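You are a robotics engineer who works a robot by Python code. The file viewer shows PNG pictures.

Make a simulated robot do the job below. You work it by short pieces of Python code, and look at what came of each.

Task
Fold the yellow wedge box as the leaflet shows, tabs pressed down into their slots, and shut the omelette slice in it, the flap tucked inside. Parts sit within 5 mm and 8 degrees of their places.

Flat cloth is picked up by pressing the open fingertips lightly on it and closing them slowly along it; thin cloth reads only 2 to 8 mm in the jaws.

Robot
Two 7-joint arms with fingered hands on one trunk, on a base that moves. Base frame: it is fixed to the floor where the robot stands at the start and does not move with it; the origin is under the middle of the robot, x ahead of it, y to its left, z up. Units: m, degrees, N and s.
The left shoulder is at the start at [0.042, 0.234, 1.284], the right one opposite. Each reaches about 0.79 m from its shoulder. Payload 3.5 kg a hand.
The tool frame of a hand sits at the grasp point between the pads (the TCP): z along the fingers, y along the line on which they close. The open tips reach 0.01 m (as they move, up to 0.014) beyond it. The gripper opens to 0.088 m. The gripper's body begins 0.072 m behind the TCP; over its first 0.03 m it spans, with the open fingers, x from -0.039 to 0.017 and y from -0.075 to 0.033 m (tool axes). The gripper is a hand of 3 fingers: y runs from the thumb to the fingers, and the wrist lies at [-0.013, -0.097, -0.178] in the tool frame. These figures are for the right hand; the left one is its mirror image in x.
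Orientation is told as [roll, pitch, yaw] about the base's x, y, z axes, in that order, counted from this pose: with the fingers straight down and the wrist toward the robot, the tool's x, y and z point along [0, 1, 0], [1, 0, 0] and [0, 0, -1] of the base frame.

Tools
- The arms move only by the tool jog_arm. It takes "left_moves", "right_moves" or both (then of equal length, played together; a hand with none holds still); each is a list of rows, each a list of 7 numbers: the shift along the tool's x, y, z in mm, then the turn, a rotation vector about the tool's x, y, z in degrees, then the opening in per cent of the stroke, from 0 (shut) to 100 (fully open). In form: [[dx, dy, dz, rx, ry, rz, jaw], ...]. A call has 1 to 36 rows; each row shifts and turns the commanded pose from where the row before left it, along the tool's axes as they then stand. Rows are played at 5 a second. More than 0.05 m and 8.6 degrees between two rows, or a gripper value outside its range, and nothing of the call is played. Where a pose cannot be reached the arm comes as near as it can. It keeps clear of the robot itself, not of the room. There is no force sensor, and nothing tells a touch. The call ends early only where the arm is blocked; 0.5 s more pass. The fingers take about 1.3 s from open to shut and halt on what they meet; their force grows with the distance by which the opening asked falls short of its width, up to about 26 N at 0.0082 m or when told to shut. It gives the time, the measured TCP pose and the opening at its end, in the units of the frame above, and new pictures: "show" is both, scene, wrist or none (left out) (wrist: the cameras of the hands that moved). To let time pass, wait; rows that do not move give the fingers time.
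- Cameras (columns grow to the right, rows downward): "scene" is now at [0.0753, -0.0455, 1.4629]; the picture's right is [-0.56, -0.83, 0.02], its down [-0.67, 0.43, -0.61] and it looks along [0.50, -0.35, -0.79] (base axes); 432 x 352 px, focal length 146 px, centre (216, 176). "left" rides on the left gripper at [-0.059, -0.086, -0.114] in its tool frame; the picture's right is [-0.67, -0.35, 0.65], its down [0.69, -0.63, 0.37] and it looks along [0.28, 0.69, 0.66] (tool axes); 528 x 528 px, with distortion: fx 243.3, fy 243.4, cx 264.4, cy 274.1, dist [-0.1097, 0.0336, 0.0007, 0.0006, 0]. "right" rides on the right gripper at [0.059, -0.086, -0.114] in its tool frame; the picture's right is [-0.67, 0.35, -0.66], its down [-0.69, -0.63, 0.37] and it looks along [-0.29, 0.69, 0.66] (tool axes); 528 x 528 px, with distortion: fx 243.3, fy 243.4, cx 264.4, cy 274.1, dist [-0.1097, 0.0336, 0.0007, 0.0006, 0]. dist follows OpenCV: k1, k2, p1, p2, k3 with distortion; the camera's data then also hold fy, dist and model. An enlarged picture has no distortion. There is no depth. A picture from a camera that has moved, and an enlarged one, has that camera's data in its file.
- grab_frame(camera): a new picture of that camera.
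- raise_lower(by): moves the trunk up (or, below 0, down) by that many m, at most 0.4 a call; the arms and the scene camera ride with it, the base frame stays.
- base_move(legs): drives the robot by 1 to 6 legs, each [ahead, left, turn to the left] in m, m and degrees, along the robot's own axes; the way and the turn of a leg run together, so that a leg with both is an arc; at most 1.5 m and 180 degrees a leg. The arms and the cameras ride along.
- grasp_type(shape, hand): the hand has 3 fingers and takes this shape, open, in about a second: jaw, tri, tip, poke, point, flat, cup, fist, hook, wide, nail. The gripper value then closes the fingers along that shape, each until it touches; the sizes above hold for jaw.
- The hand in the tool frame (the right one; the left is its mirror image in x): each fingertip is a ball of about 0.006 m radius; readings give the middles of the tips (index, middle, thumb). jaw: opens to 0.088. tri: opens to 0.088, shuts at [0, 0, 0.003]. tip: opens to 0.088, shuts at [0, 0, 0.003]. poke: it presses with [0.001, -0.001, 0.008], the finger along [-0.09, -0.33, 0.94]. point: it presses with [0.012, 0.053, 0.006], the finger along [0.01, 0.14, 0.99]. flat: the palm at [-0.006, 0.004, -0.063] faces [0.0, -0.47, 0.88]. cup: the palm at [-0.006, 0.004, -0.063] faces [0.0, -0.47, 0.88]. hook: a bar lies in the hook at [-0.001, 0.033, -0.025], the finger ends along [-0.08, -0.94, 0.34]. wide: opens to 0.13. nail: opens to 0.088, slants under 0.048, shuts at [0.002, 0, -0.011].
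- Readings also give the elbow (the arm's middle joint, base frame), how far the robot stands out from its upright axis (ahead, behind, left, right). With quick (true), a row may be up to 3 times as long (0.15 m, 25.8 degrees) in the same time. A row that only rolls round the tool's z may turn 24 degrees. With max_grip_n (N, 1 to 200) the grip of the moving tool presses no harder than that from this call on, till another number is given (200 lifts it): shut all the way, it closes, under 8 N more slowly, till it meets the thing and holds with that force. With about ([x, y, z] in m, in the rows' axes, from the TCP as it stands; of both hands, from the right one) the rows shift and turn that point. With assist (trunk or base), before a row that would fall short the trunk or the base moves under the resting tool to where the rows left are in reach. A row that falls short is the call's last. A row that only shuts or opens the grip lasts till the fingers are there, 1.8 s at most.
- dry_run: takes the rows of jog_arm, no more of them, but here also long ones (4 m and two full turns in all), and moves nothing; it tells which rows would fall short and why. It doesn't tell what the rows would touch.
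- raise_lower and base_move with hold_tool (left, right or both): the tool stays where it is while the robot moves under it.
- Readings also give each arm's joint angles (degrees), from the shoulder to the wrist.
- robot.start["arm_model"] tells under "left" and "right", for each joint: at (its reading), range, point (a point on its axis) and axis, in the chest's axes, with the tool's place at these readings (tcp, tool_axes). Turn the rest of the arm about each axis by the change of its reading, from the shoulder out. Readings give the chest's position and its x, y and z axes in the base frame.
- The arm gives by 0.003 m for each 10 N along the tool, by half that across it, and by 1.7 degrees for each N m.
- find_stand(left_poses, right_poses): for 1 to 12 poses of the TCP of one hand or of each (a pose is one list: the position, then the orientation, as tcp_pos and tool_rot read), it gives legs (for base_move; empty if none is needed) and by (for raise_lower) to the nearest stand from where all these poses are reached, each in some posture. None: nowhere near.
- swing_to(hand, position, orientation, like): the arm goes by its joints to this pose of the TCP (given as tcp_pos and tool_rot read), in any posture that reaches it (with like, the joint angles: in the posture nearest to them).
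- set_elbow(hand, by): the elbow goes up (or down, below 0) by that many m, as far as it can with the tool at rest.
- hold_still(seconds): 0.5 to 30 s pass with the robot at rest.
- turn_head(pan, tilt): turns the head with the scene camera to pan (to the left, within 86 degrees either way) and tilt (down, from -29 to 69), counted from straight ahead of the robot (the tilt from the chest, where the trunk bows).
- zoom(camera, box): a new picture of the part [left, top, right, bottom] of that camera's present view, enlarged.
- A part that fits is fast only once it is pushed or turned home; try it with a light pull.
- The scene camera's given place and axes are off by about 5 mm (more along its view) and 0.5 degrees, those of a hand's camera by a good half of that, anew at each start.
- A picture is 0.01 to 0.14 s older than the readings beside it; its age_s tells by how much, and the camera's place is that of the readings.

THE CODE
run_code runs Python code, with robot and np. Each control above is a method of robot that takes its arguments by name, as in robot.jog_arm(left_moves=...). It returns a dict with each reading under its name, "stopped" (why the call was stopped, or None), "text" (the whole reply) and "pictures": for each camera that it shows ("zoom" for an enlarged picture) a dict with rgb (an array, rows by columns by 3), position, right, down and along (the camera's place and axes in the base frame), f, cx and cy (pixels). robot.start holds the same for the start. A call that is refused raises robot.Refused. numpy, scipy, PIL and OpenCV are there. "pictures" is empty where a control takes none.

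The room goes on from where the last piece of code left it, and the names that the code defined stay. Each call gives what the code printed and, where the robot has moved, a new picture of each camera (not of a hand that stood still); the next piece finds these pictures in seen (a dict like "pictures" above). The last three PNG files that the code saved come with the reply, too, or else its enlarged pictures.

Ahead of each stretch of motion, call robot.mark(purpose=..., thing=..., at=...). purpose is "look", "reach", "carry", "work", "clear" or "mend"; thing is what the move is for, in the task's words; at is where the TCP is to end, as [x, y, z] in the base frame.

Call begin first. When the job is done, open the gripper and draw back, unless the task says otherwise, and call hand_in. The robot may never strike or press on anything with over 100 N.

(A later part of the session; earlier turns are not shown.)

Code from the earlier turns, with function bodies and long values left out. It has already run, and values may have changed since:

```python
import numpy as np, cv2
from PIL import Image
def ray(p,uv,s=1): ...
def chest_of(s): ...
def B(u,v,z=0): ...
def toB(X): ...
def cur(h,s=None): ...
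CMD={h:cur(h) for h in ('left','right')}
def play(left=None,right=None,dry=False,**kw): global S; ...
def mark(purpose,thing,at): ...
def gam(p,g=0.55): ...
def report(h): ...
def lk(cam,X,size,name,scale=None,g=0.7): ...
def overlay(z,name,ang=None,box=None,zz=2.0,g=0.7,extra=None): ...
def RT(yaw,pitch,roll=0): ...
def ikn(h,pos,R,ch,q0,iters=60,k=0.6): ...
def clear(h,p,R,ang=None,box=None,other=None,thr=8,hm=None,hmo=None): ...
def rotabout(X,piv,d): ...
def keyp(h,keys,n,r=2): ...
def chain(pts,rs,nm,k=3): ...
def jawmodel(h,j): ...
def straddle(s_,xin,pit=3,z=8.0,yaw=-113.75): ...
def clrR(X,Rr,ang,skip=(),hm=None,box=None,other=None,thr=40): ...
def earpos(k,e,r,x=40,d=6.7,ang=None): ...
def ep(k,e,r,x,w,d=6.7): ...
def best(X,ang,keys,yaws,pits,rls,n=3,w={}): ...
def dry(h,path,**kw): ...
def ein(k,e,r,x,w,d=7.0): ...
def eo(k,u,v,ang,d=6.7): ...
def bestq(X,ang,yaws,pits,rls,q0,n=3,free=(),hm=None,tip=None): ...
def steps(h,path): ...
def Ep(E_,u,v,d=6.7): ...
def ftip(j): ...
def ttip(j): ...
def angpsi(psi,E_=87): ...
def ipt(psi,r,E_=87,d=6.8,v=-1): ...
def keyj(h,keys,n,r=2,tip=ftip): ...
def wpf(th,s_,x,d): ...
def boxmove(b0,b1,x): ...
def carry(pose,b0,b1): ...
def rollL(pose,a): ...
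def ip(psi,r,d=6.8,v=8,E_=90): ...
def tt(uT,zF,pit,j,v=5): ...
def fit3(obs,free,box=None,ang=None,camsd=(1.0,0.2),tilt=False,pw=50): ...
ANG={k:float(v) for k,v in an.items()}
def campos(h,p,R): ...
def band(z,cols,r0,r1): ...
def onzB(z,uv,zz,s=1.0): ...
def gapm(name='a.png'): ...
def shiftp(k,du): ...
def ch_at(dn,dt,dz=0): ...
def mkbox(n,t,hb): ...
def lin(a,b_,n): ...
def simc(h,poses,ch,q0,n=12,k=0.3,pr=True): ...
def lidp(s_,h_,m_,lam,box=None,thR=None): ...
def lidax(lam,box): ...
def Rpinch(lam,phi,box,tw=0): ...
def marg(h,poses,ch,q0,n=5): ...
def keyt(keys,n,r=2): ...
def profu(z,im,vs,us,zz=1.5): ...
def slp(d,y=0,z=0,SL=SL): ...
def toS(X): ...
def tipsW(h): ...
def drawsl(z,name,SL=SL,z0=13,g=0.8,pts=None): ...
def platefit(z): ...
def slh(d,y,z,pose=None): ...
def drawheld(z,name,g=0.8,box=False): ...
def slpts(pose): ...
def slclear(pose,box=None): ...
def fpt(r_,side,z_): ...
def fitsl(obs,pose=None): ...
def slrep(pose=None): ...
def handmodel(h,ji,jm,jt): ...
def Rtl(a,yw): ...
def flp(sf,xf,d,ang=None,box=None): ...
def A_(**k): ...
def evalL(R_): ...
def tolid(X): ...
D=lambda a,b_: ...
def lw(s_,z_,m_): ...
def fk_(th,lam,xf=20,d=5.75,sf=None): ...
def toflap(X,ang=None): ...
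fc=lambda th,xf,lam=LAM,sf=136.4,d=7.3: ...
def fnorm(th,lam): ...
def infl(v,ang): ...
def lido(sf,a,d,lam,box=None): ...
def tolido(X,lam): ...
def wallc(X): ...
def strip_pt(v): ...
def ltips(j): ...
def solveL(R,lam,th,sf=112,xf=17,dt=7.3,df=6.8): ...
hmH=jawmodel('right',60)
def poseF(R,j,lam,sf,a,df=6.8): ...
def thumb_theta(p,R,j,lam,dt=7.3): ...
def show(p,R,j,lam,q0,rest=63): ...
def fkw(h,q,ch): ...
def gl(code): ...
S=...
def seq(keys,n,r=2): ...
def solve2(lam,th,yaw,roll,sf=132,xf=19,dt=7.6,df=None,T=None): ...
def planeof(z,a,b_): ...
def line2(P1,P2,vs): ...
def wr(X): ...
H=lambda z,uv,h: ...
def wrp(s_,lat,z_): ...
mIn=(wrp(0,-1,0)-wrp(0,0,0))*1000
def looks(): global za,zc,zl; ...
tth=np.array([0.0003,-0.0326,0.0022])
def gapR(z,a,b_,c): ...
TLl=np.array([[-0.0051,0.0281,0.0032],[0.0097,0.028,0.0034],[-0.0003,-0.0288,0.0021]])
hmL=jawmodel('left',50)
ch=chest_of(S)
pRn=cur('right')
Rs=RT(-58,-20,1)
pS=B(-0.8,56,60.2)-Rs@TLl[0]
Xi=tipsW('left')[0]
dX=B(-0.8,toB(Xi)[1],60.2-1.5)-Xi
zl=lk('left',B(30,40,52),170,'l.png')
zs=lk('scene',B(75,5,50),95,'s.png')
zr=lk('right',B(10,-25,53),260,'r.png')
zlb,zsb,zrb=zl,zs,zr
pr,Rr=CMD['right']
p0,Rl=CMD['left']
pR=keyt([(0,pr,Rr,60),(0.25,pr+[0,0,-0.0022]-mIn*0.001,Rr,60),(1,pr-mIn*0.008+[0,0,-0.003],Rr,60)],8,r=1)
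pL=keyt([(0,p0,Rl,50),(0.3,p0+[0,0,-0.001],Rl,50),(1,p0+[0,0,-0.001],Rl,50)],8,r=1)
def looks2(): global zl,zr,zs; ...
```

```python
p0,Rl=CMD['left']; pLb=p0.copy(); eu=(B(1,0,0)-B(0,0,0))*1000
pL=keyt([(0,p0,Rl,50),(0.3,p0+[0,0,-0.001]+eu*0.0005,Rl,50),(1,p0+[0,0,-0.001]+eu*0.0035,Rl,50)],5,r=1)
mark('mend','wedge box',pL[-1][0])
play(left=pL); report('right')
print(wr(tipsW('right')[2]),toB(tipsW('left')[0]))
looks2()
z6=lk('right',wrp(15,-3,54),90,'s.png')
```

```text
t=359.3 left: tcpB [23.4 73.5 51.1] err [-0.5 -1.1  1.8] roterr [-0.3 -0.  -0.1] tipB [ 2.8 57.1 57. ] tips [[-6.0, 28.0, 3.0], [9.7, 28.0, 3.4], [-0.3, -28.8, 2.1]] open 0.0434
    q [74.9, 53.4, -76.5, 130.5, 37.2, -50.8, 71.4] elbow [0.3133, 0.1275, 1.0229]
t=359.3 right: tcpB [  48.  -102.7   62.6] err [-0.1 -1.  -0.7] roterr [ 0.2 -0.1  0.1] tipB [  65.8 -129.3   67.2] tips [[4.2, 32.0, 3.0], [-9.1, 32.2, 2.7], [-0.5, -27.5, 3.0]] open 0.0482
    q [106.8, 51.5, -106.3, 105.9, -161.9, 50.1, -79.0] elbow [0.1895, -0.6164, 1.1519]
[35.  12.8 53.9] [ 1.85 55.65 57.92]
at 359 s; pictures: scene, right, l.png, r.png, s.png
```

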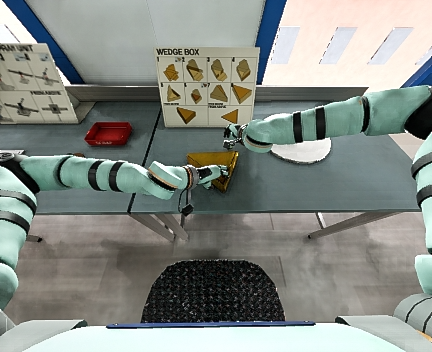

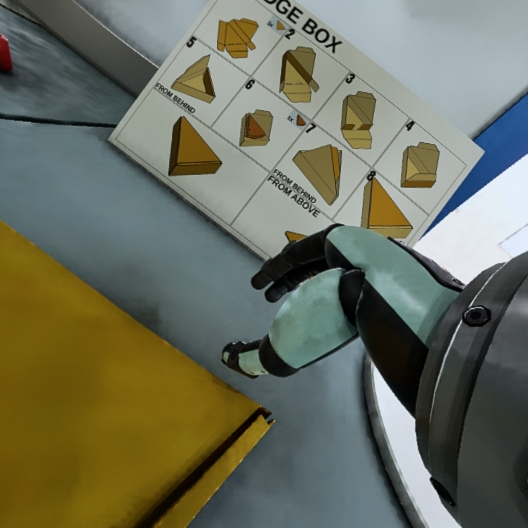

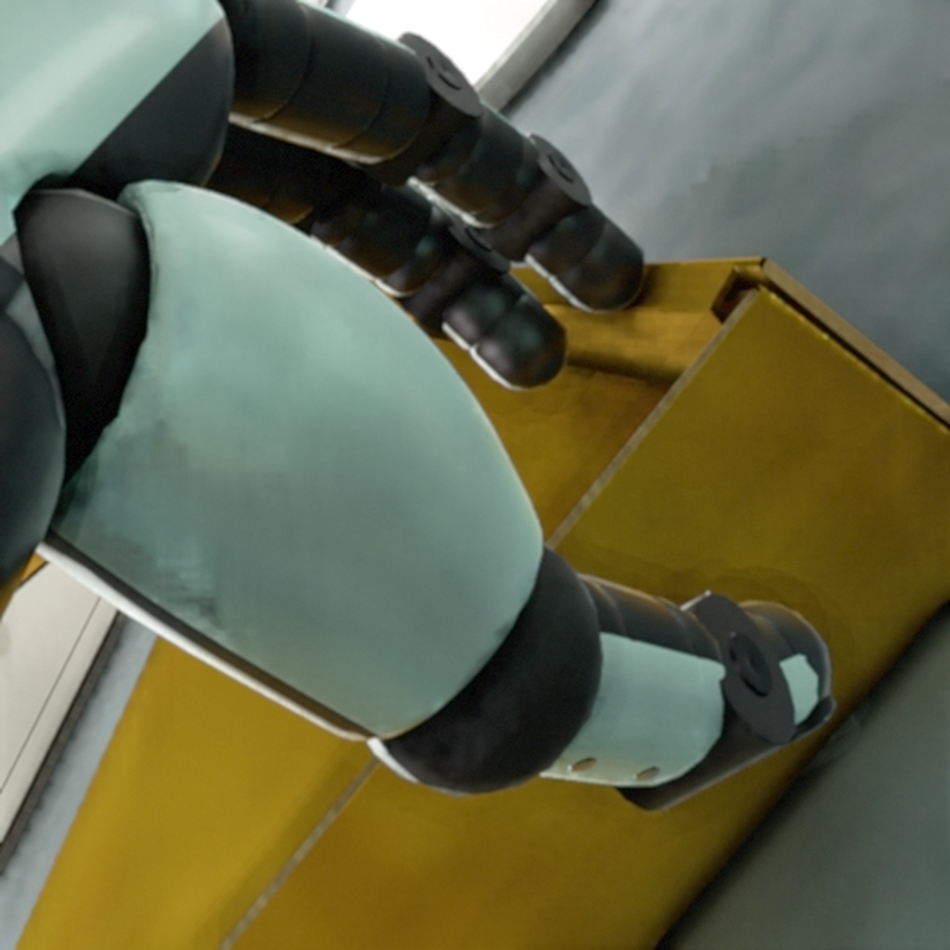

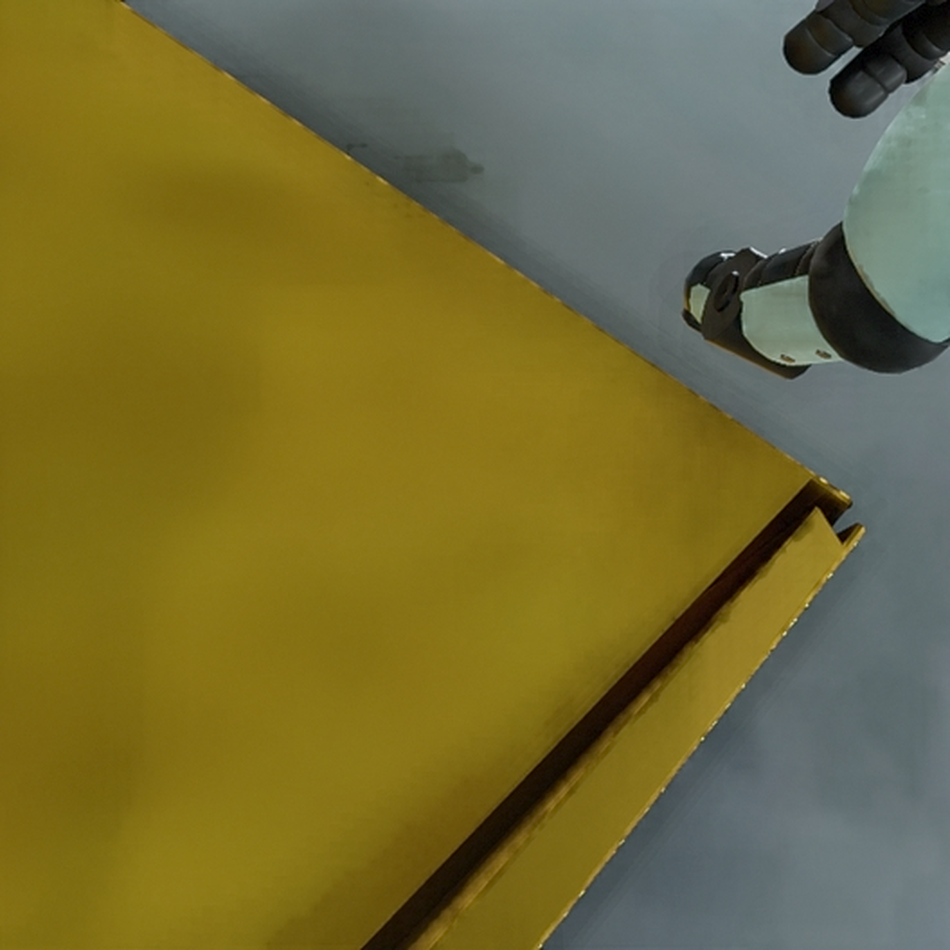

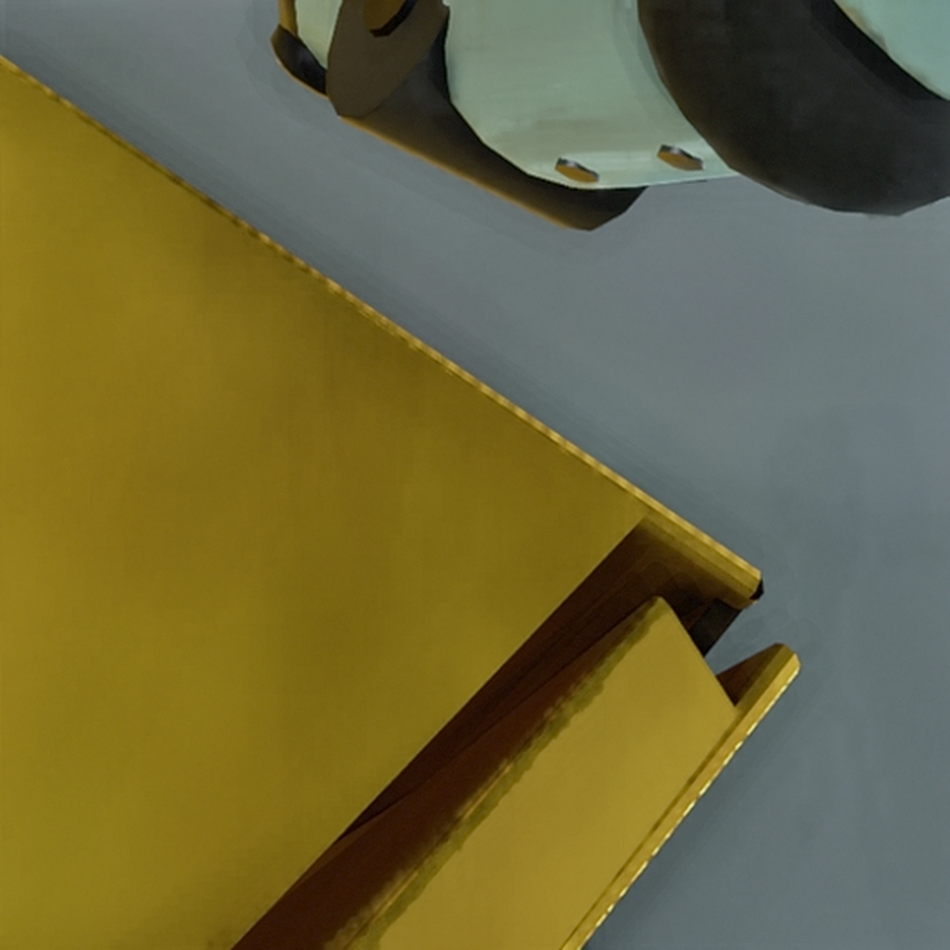

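```python
zs=lk('scene',B(75,5,50),95,'s.png')
for nm_,z,uv,h in [('hinge a',z6,(0,55),53.4),('hinge b',z6,(760,570),53.4),('hinge c',zr,(125,0),53.4),('strip corner',z6,(660,597),54),('lid corner',z6,(645,518),54)]:
    print(nm_,toB(H(z,uv,h)).round(1),wr(H(z,uv,h)))
def lidang(z,uv,u=7.6):
    o,d=ray(z,uv,z['s']); ob=toB(o); db=toB(o+d*0.001)-ob; P=ob+db*(u-ob[0])/db[0]; h=(P[1]+81.2)*0.915-P[0]*0.403
    return P.round(1),round(np.degrees(np.arctan((55-P[2])/h)),1)
print(lidang(zlb,(688,352)),lidang(zl,(672,382)))
R3=RT(5,18,15); p3=wrp(40,-1,62)-R3@tth
q,e,m=ikn('right',p3,R3,chest_of(S),S['right_joint angles']); print(q,e,m,toB(p3+R3@np.array([0.059,-0.086,-0.114])))
simc('right',[CMD['right'],(p3,R3)],chest_of(S),S['right_joint angles'],n=8)
print(clear('right',p3,R3,A_(lid=96),other=cur('left'),hm=hmH,hmo=hmL,thr=10))
overlay(zs,'o.png',A_(lid=96),zz=1.0)
```

```text
hinge a [ 44.4 -63.1  53.4] [47.9  1.3 53.4]
hinge b [ -1.8 -82.3  53.4] [-2.1  0.3 53.4]
hinge c [120.8 -32.1  53.4] [130.3   3.7  53.4]
strip corner [  1.4 -75.8  54. ] [ 3.4 -4.3 54. ]
lid corner [  4.6 -77.9  54. ] [ 5.5 -1.1 54. ]
(array([ 7.6, 65.2, 45.4]), np.float64(4.2)) (array([ 7.6, 48.4, 35.5]), np.float64(9.6))
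[ 108.95   44.57 -104.49   83.89  -96.92   51.04 -129.55] 5.146192223297695e-16 42.4503066934044 [ 55.55 -42.61 199.7 ]
      [ 111.   44. -107.   84.  -94.   49. -129.] min margin 10 err 0.0 min|j6| 41 elbow [  41. -521.  363.]
{'ttip-R': 3.2, 'thumb-R': 9.3, 'ttip-lid': 2.2, 'thumb-lid': 8.3}
at 359 s; pictures: s.png, o.png
```

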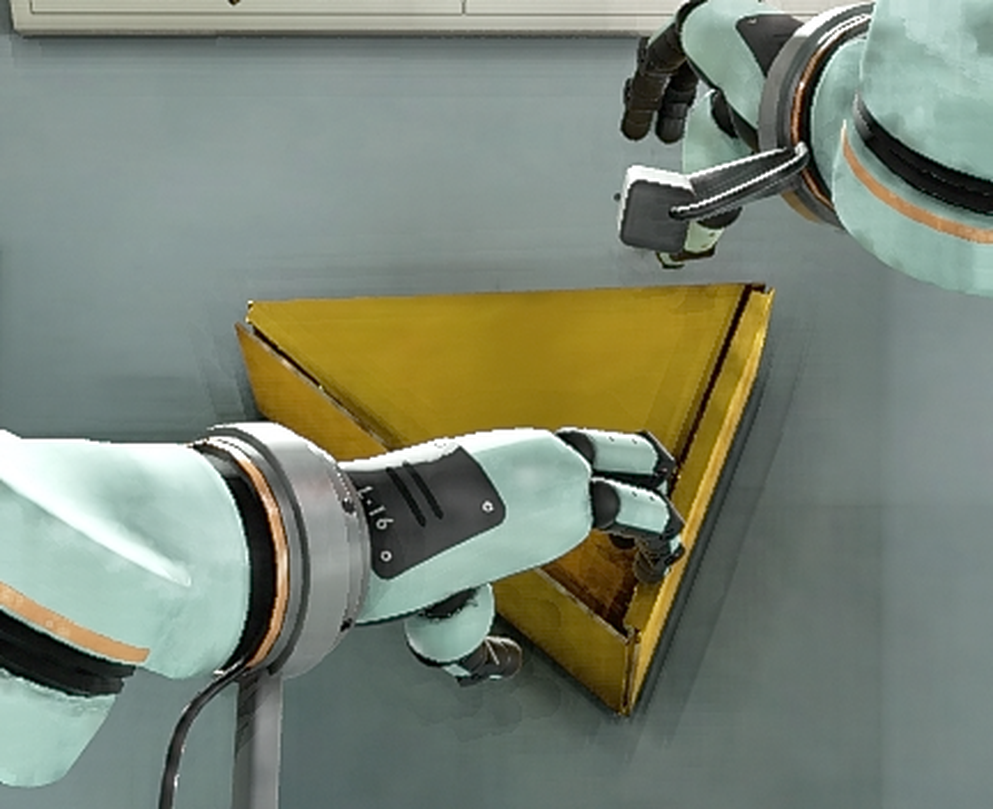

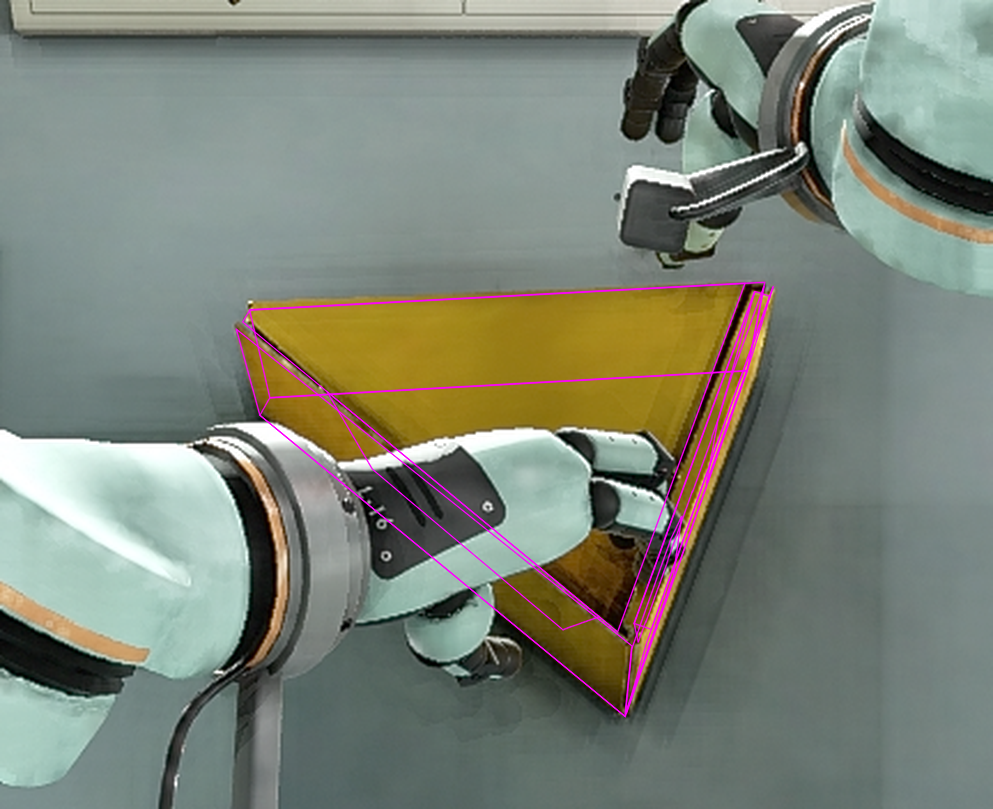

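```python
pr,Rr=CMD['right']; X0=pr+Rr@tth
X3=wrp(40,-0.3,62.5)
pR,_=keyj('right',[(0,X0,Rr,60),(0.35,X0+[0,0,0.010]+mIn*0.002,RT(5,-1,15),60),(0.75,X3+[0,0,0.003],RT(5,14,15),60),(1,X3,R3,60)],11,r=2,tip=lambda j:tth)
print(steps('right',pR),dry('right',pR))
mark('mend','lid',pR[-1][0])
play(right=pR)
print(wr(tipsW('right')[2]))
z6=lk('right',wrp(32,-1,54),110,'r.png')
overlay(z6,'o.png',A_(lid=96),zz=1.0,extra=[tipsW('right')[2],tipsW('right')[2]-[0,0,0.008]])
zl=lk('left',B(30,40,52),170,'l.png')
```

```text
(np.float64(3.2), np.float64(4.2)) every row is in reach
t=361.8 right: tcpB [ 49.6 -93.4  54.5] err [0.5 0.5 0.1] roterr [ 0.3 -0.4 -0. ] tipB [  66.6 -118.3   42.9] tips [[4.2, 32.0, 3.0], [-9.1, 32.2, 2.7], [-0.1, -31.8, 3.0]] open 0.0519
    q [111.5, 43.7, -108.6, 83.8, -92.7, 47.4, -128.9] elbow [0.2095, -0.5742, 1.1677]
[40.5 -0.1 61.3]
at 362 s; pictures: scene, right, r.png, o.png, l.png
```

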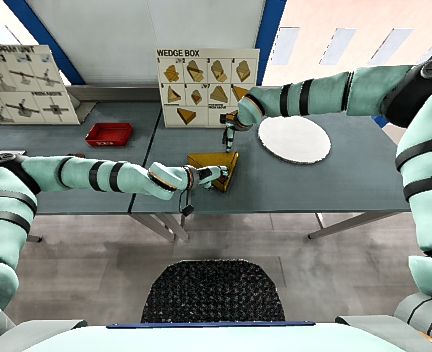

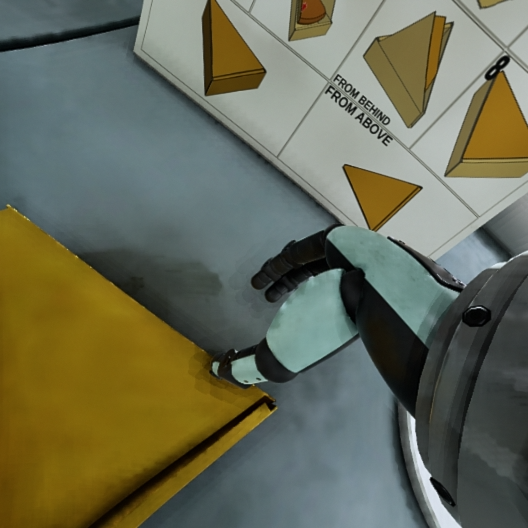

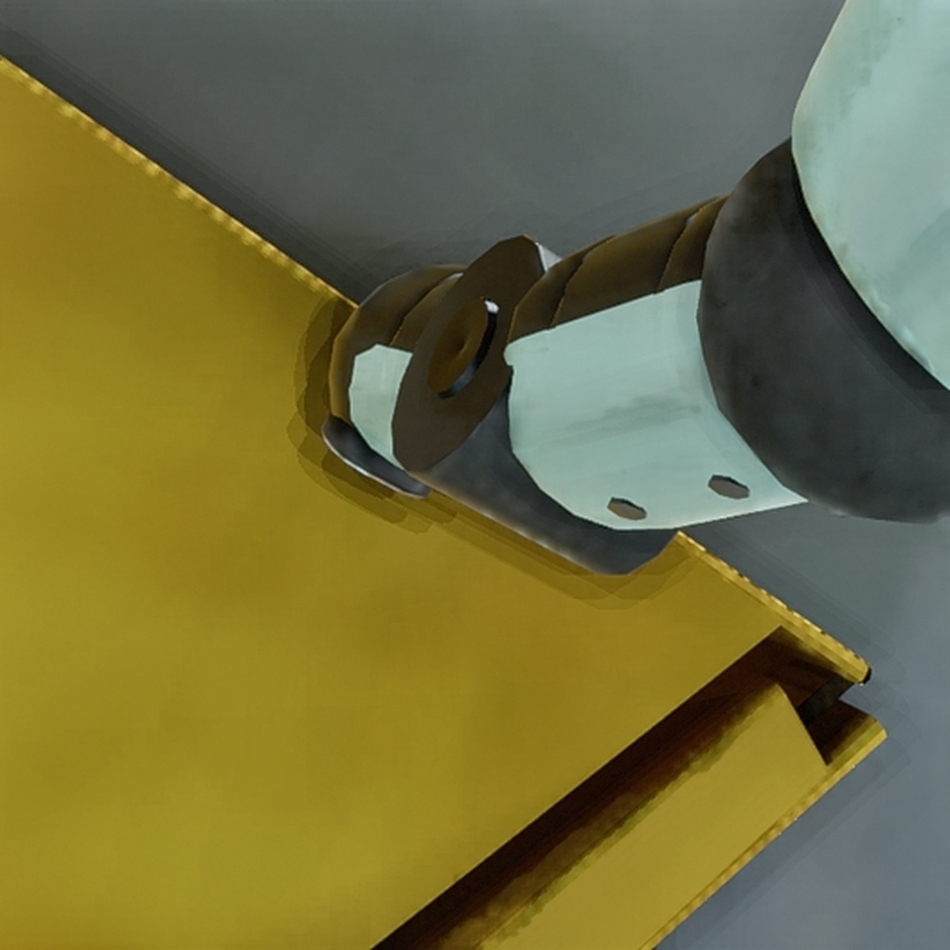

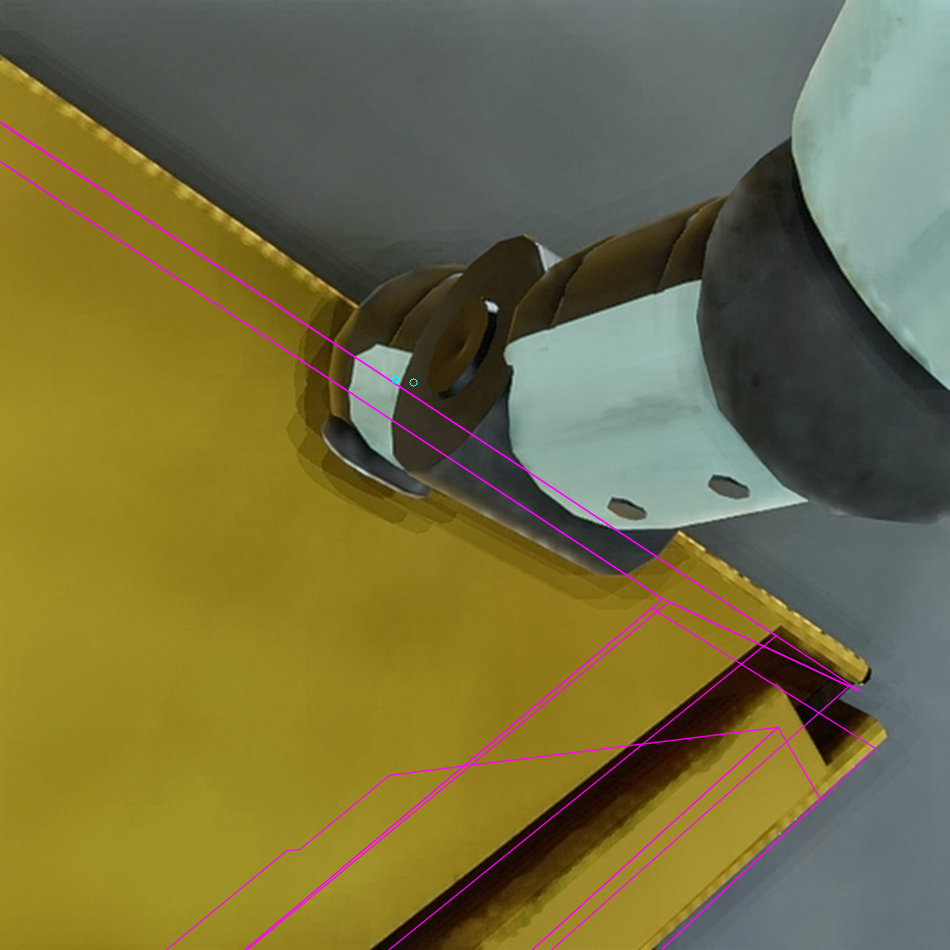

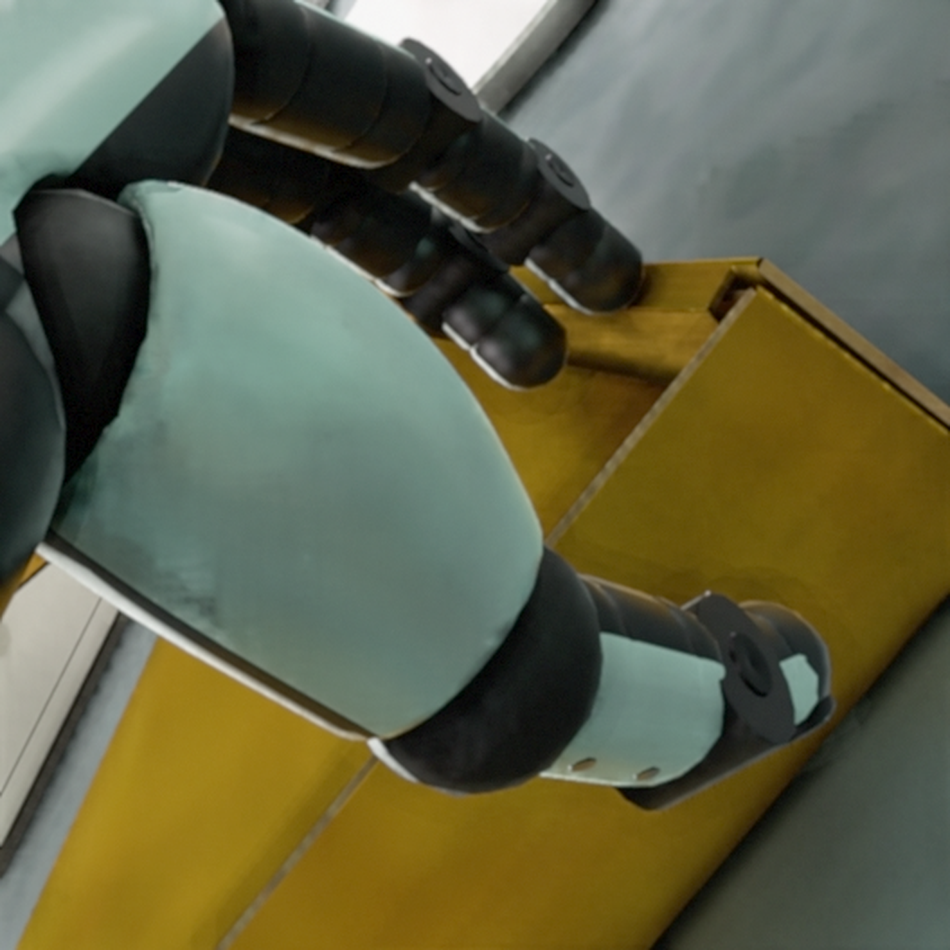

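```python
z6b=z6; zlb=zl
pr,Rr=CMD['right']; p0,Rl=CMD['left']; pBase=pr+[0,0,-0.0042]
pR=keyt([(0,pr,Rr,60),(0.35,pBase,Rr,60),(1,pBase-mIn*0.0035,Rr,60)],9,r=1)
pL=keyt([(0,p0,Rl,50),(0.3,p0,Rl,50),(0.6,p0+eu*0.001,Rl,50),(1,p0+eu*0.001,Rl,50)],9,r=1)
mark('mend','lid',pR[-1][0])
play(left=pL,right=pR)
print(wr(tipsW('right')[2]),toB(tipsW('left')[0]))
def looks3():
    global zl,z6,zs
    z6=lk('right',wrp(32,-1,54),110,'r.png'); zl=lk('left',B(30,40,52),170,'l.png'); zs=lk('scene',B(75,5,50),95,'s.png')
looks3()
```

```text
t=364.1 left: tcpB [23.1 74.8 52. ] err [-1.9  0.2  2.7] roterr [-0.3 -0.  -0. ] tipB [ 3.1 57.6 58.4] tips [[-5.1, 28.4, 2.6], [9.7, 28.0, 3.4], [-0.3, -28.8, 2.1]] open 0.0439
    q [74.6, 53.3, -76.6, 130.2, 36.9, -50.5, 71.3] elbow [0.3145, 0.1284, 1.0242]
t=364.1 right: tcpB [ 49.6 -95.6  51.4] err [-0.9  1.4  1.2] roterr [ 0.3 -0.4 -0. ] tipB [  66.5 -120.6   39.8] tips [[4.2, 32.0, 3.0], [-9.1, 32.2, 2.7], [1.4, -33.6, 2.9]] open 0.0536
    q [111.0, 43.2, -108.5, 82.7, -92.5, 47.4, -129.6] elbow [0.2113, -0.5754, 1.1602]
[40.9  0.4 59.3] [ 2.1  56.2  59.35]
at 364 s; pictures: scene, right, r.png, l.png, s.png
```

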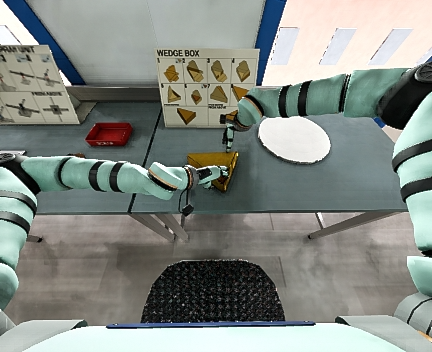

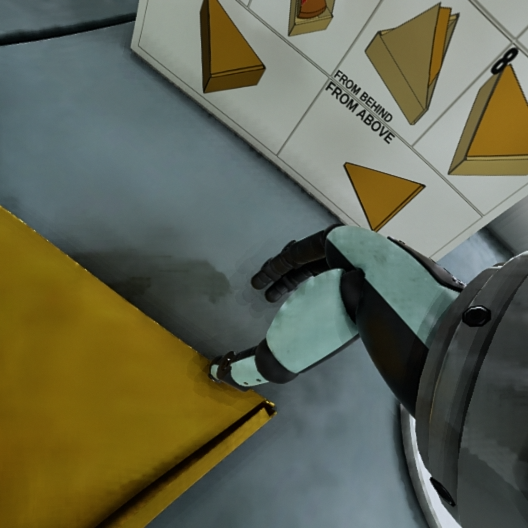

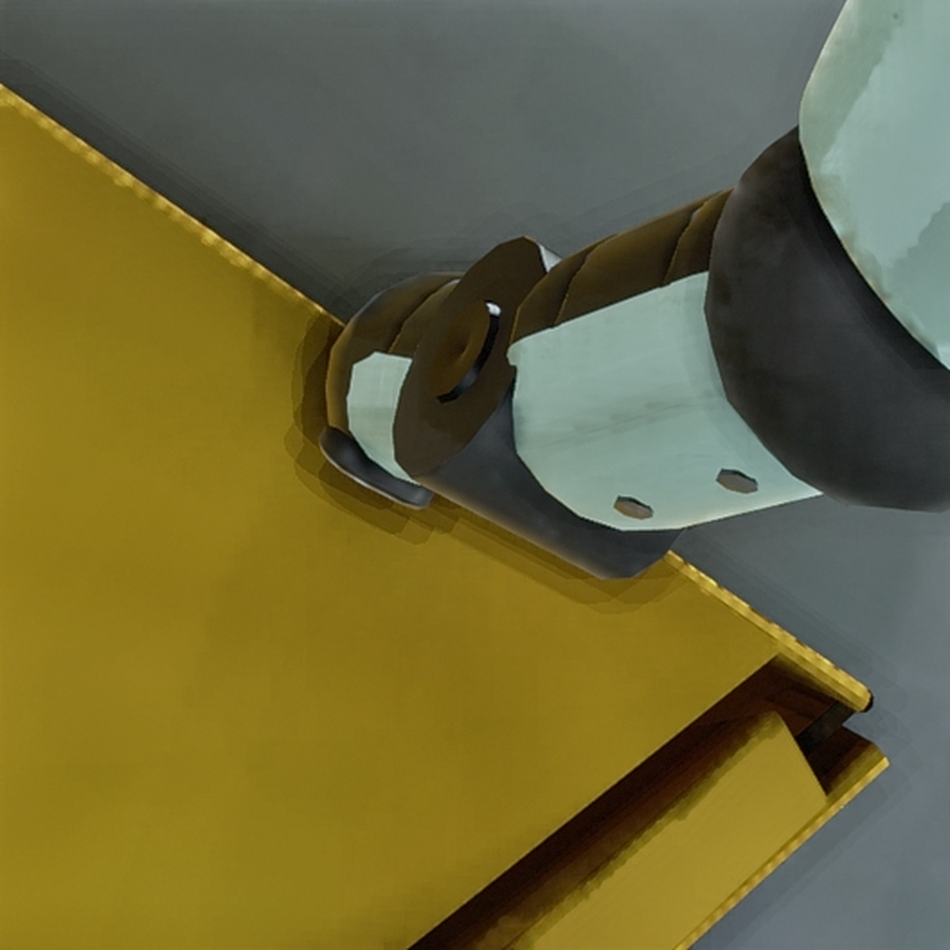

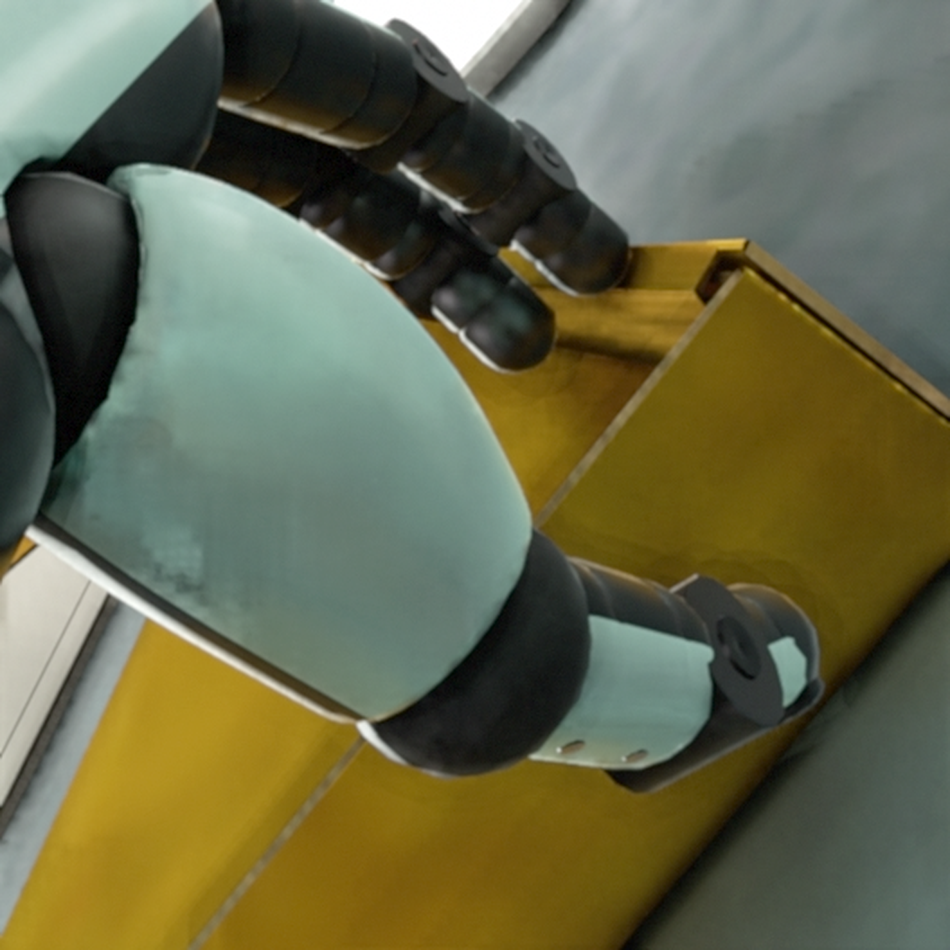

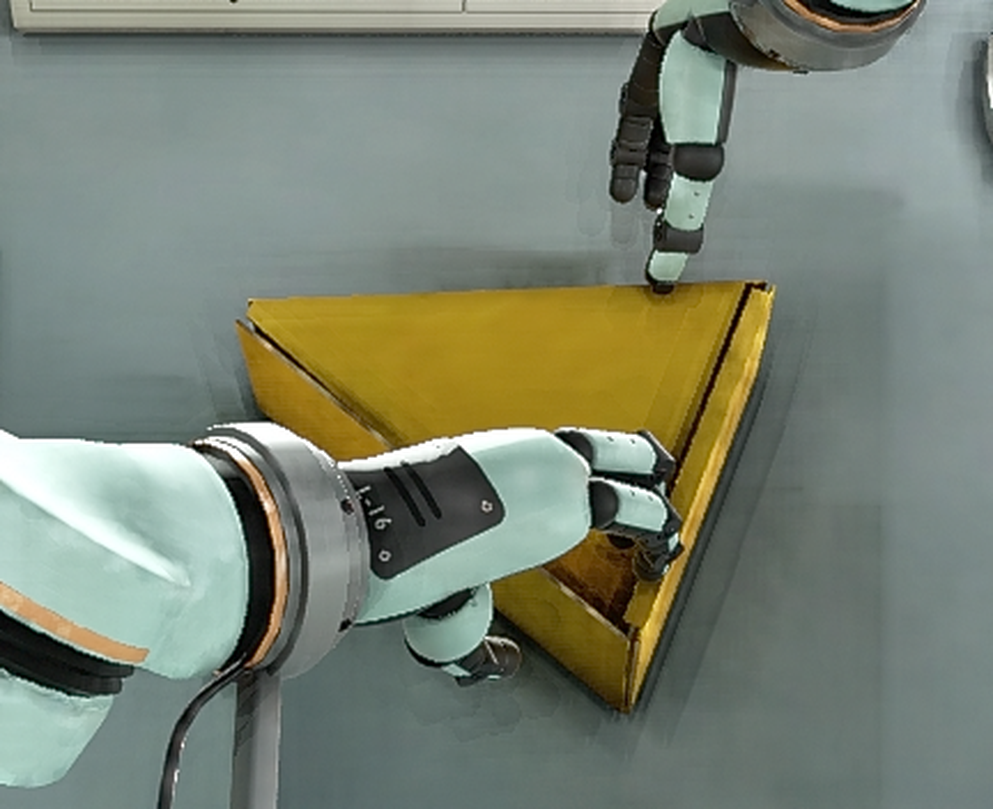

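```python
pr,Rr=CMD['right']
pR=keyt([(0,pr,Rr,60),(0.4,pr+[0,0,-0.0022],Rr,60),(1,pr+[0,0,-0.0025]-mIn*0.003,Rr,60)],6,r=1)
mark('mend','lid',pR[-1][0])
play(right=pR); report('left')
print(wr(tipsW('right')[2]),toB(tipsW('left')[0]))
looks3()
```

```text
t=365.8 right: tcpB [ 49.7 -99.   50.7] err [-1.9  0.9  3. ] roterr [ 0.4 -0.1 -0. ] tipB [  66.7 -123.8   38.9] tips [[4.2, 32.0, 3.0], [-9.1, 32.2, 2.7], [0.2, -36.0, 2.2]] open 0.0541
    q [110.4, 42.6, -108.1, 81.2, -91.6, 47.9, -131.4] elbow [0.2131, -0.5726, 1.1599]
t=365.8 left: tcpB [22.7 75.1 52.3] err [-2.3  0.5  3. ] roterr [-0.3 -0.1  0. ] tipB [ 3.2 58.5 57.2] tips [[-5.0, 27.1, 3.7], [9.7, 28.0, 3.4], [-0.3, -28.8, 2.1]] open 0.0434
    q [74.6, 53.3, -76.6, 130.1, 36.9, -50.4, 71.2] elbow [0.3145, 0.1284, 1.0242]
[38.4  1.4 59.8] [ 2.28 57.1  58.16]
at 366 s; pictures: scene, r.png, l.png, s.png
```

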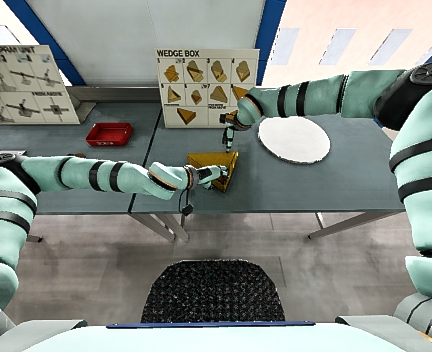

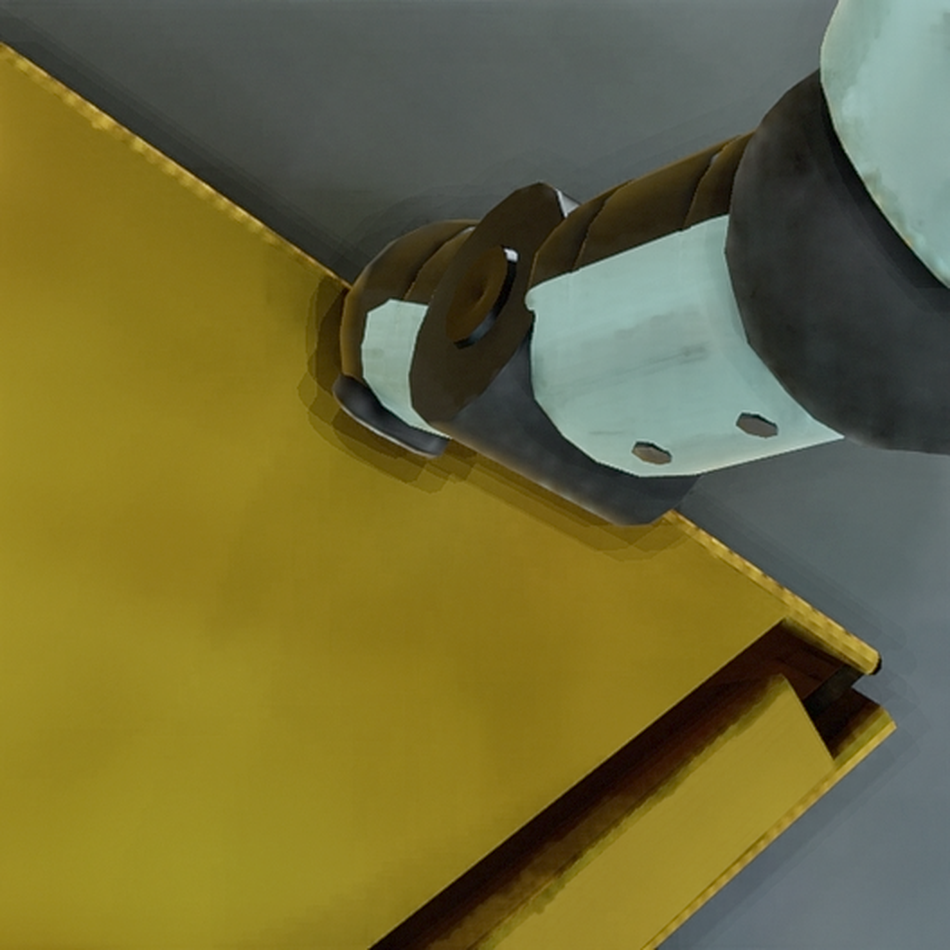

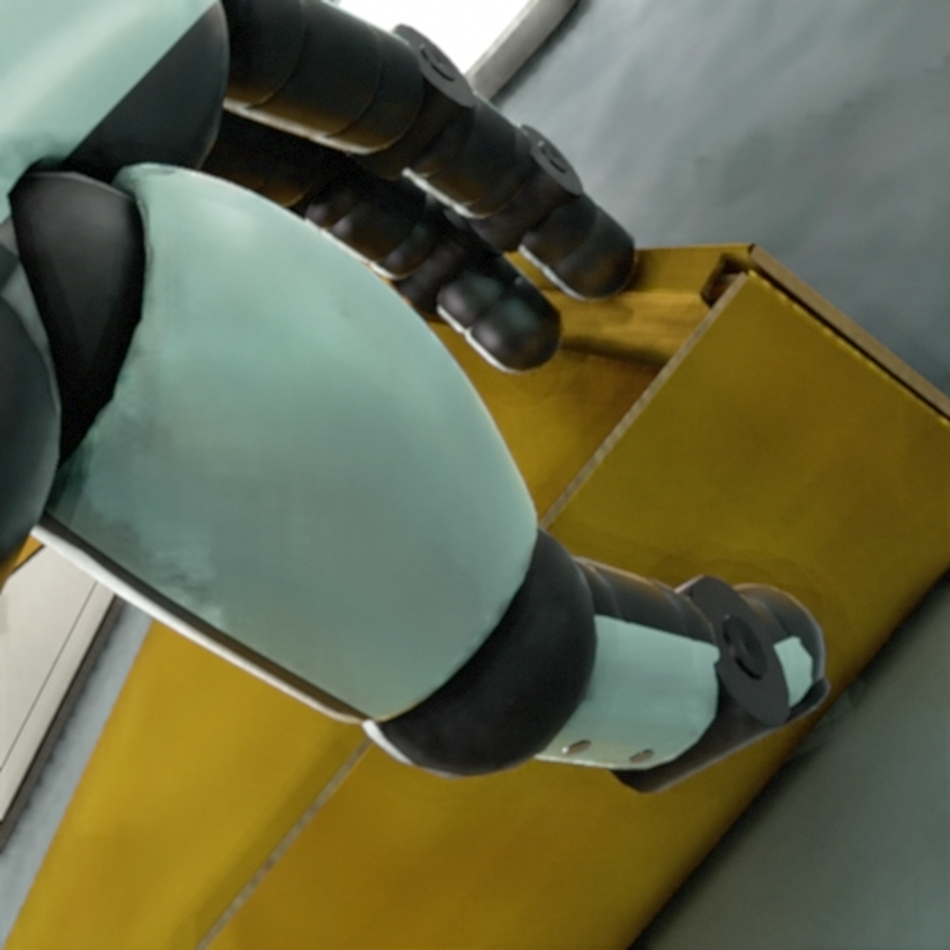

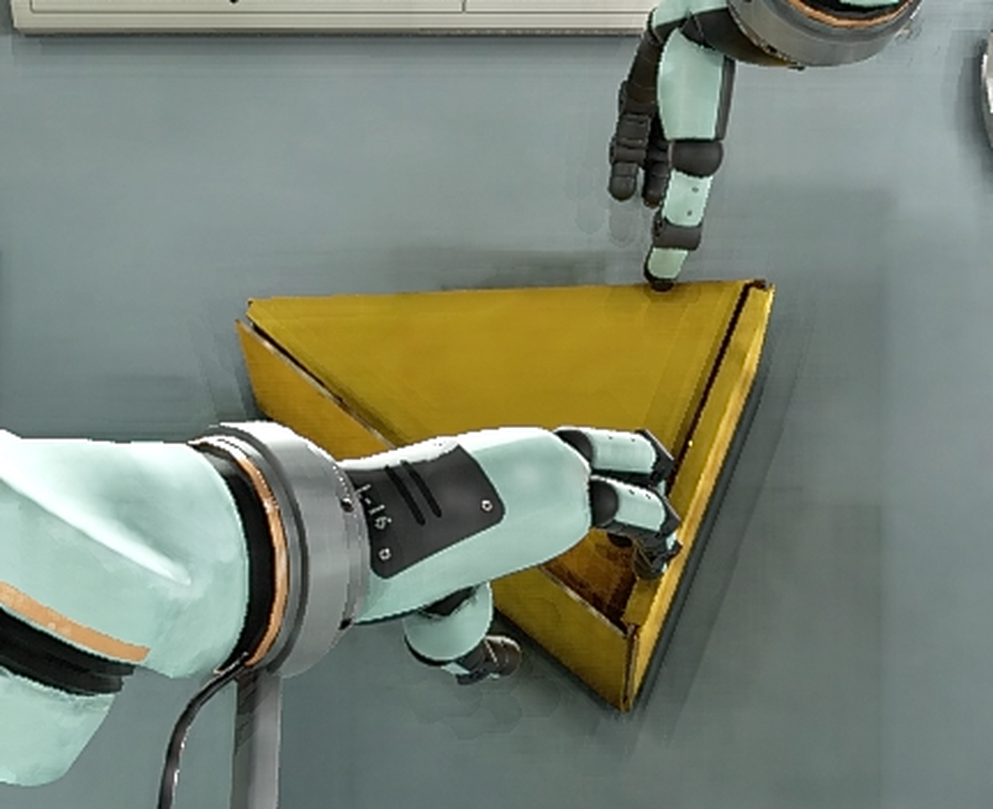

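```python
def looks3():
    global zl,z6,zs,zq
    z6=lk('right',wrp(20,-3,54),90,'r.png'); zl=lk('left',B(12,62,48),60,'l.png'); zs=lk('scene',B(150,10,50),40,'s.png')
zl=lk('left',B(12,62,48),60,'l0.png'); zlb=zl
p0,Rl=CMD['left']
pL=keyt([(0,p0,Rl,50),(1,p0-eu*0.003,Rl,50)],5,r=1)
mark('mend','wedge box',pL[-1][0])
play(left=pL); report('right')
print(wr(tipsW('right')[2]),toB(tipsW('left')[0]))
looks3()
Image.fromarray(np.hstack([gam(zlb,0.7),gam(zl,0.7)])).resize((1600,800),Image.LANCZOS).save('l.png')
```

```text
t=366.9 left: tcpB [22.2 73.4 52.2] err [ 0.2 -1.2  2.9] roterr [-0.2 -0.1  0.1] tipB [ 2.9 56.8 57.7] tips [[-4.9, 27.3, 3.1], [9.7, 28.0, 3.4], [-0.3, -28.8, 2.1]] open 0.0434
    q [74.7, 52.9, -76.5, 130.0, 37.0, -51.0, 71.5] elbow [0.3135, 0.1269, 1.0244]
t=366.9 right: tcpB [ 50.7 -98.7  51.2] err [-0.9  1.1  3.5] roterr [0.5 0.2 0.1] tipB [  67.7 -123.5   39.2] tips [[4.2, 32.0, 3.0], [-9.1, 32.2, 2.7], [-0.3, -33.7, 3.1]] open 0.0532
    q [110.5, 42.6, -108.0, 81.1, -91.3, 48.2, -131.6] elbow [0.2131, -0.5726, 1.1599]
[39.1  3.5 58.9] [ 1.91 55.31 58.64]
at 367 s; pictures: scene, r.png, s.png, l.png
```

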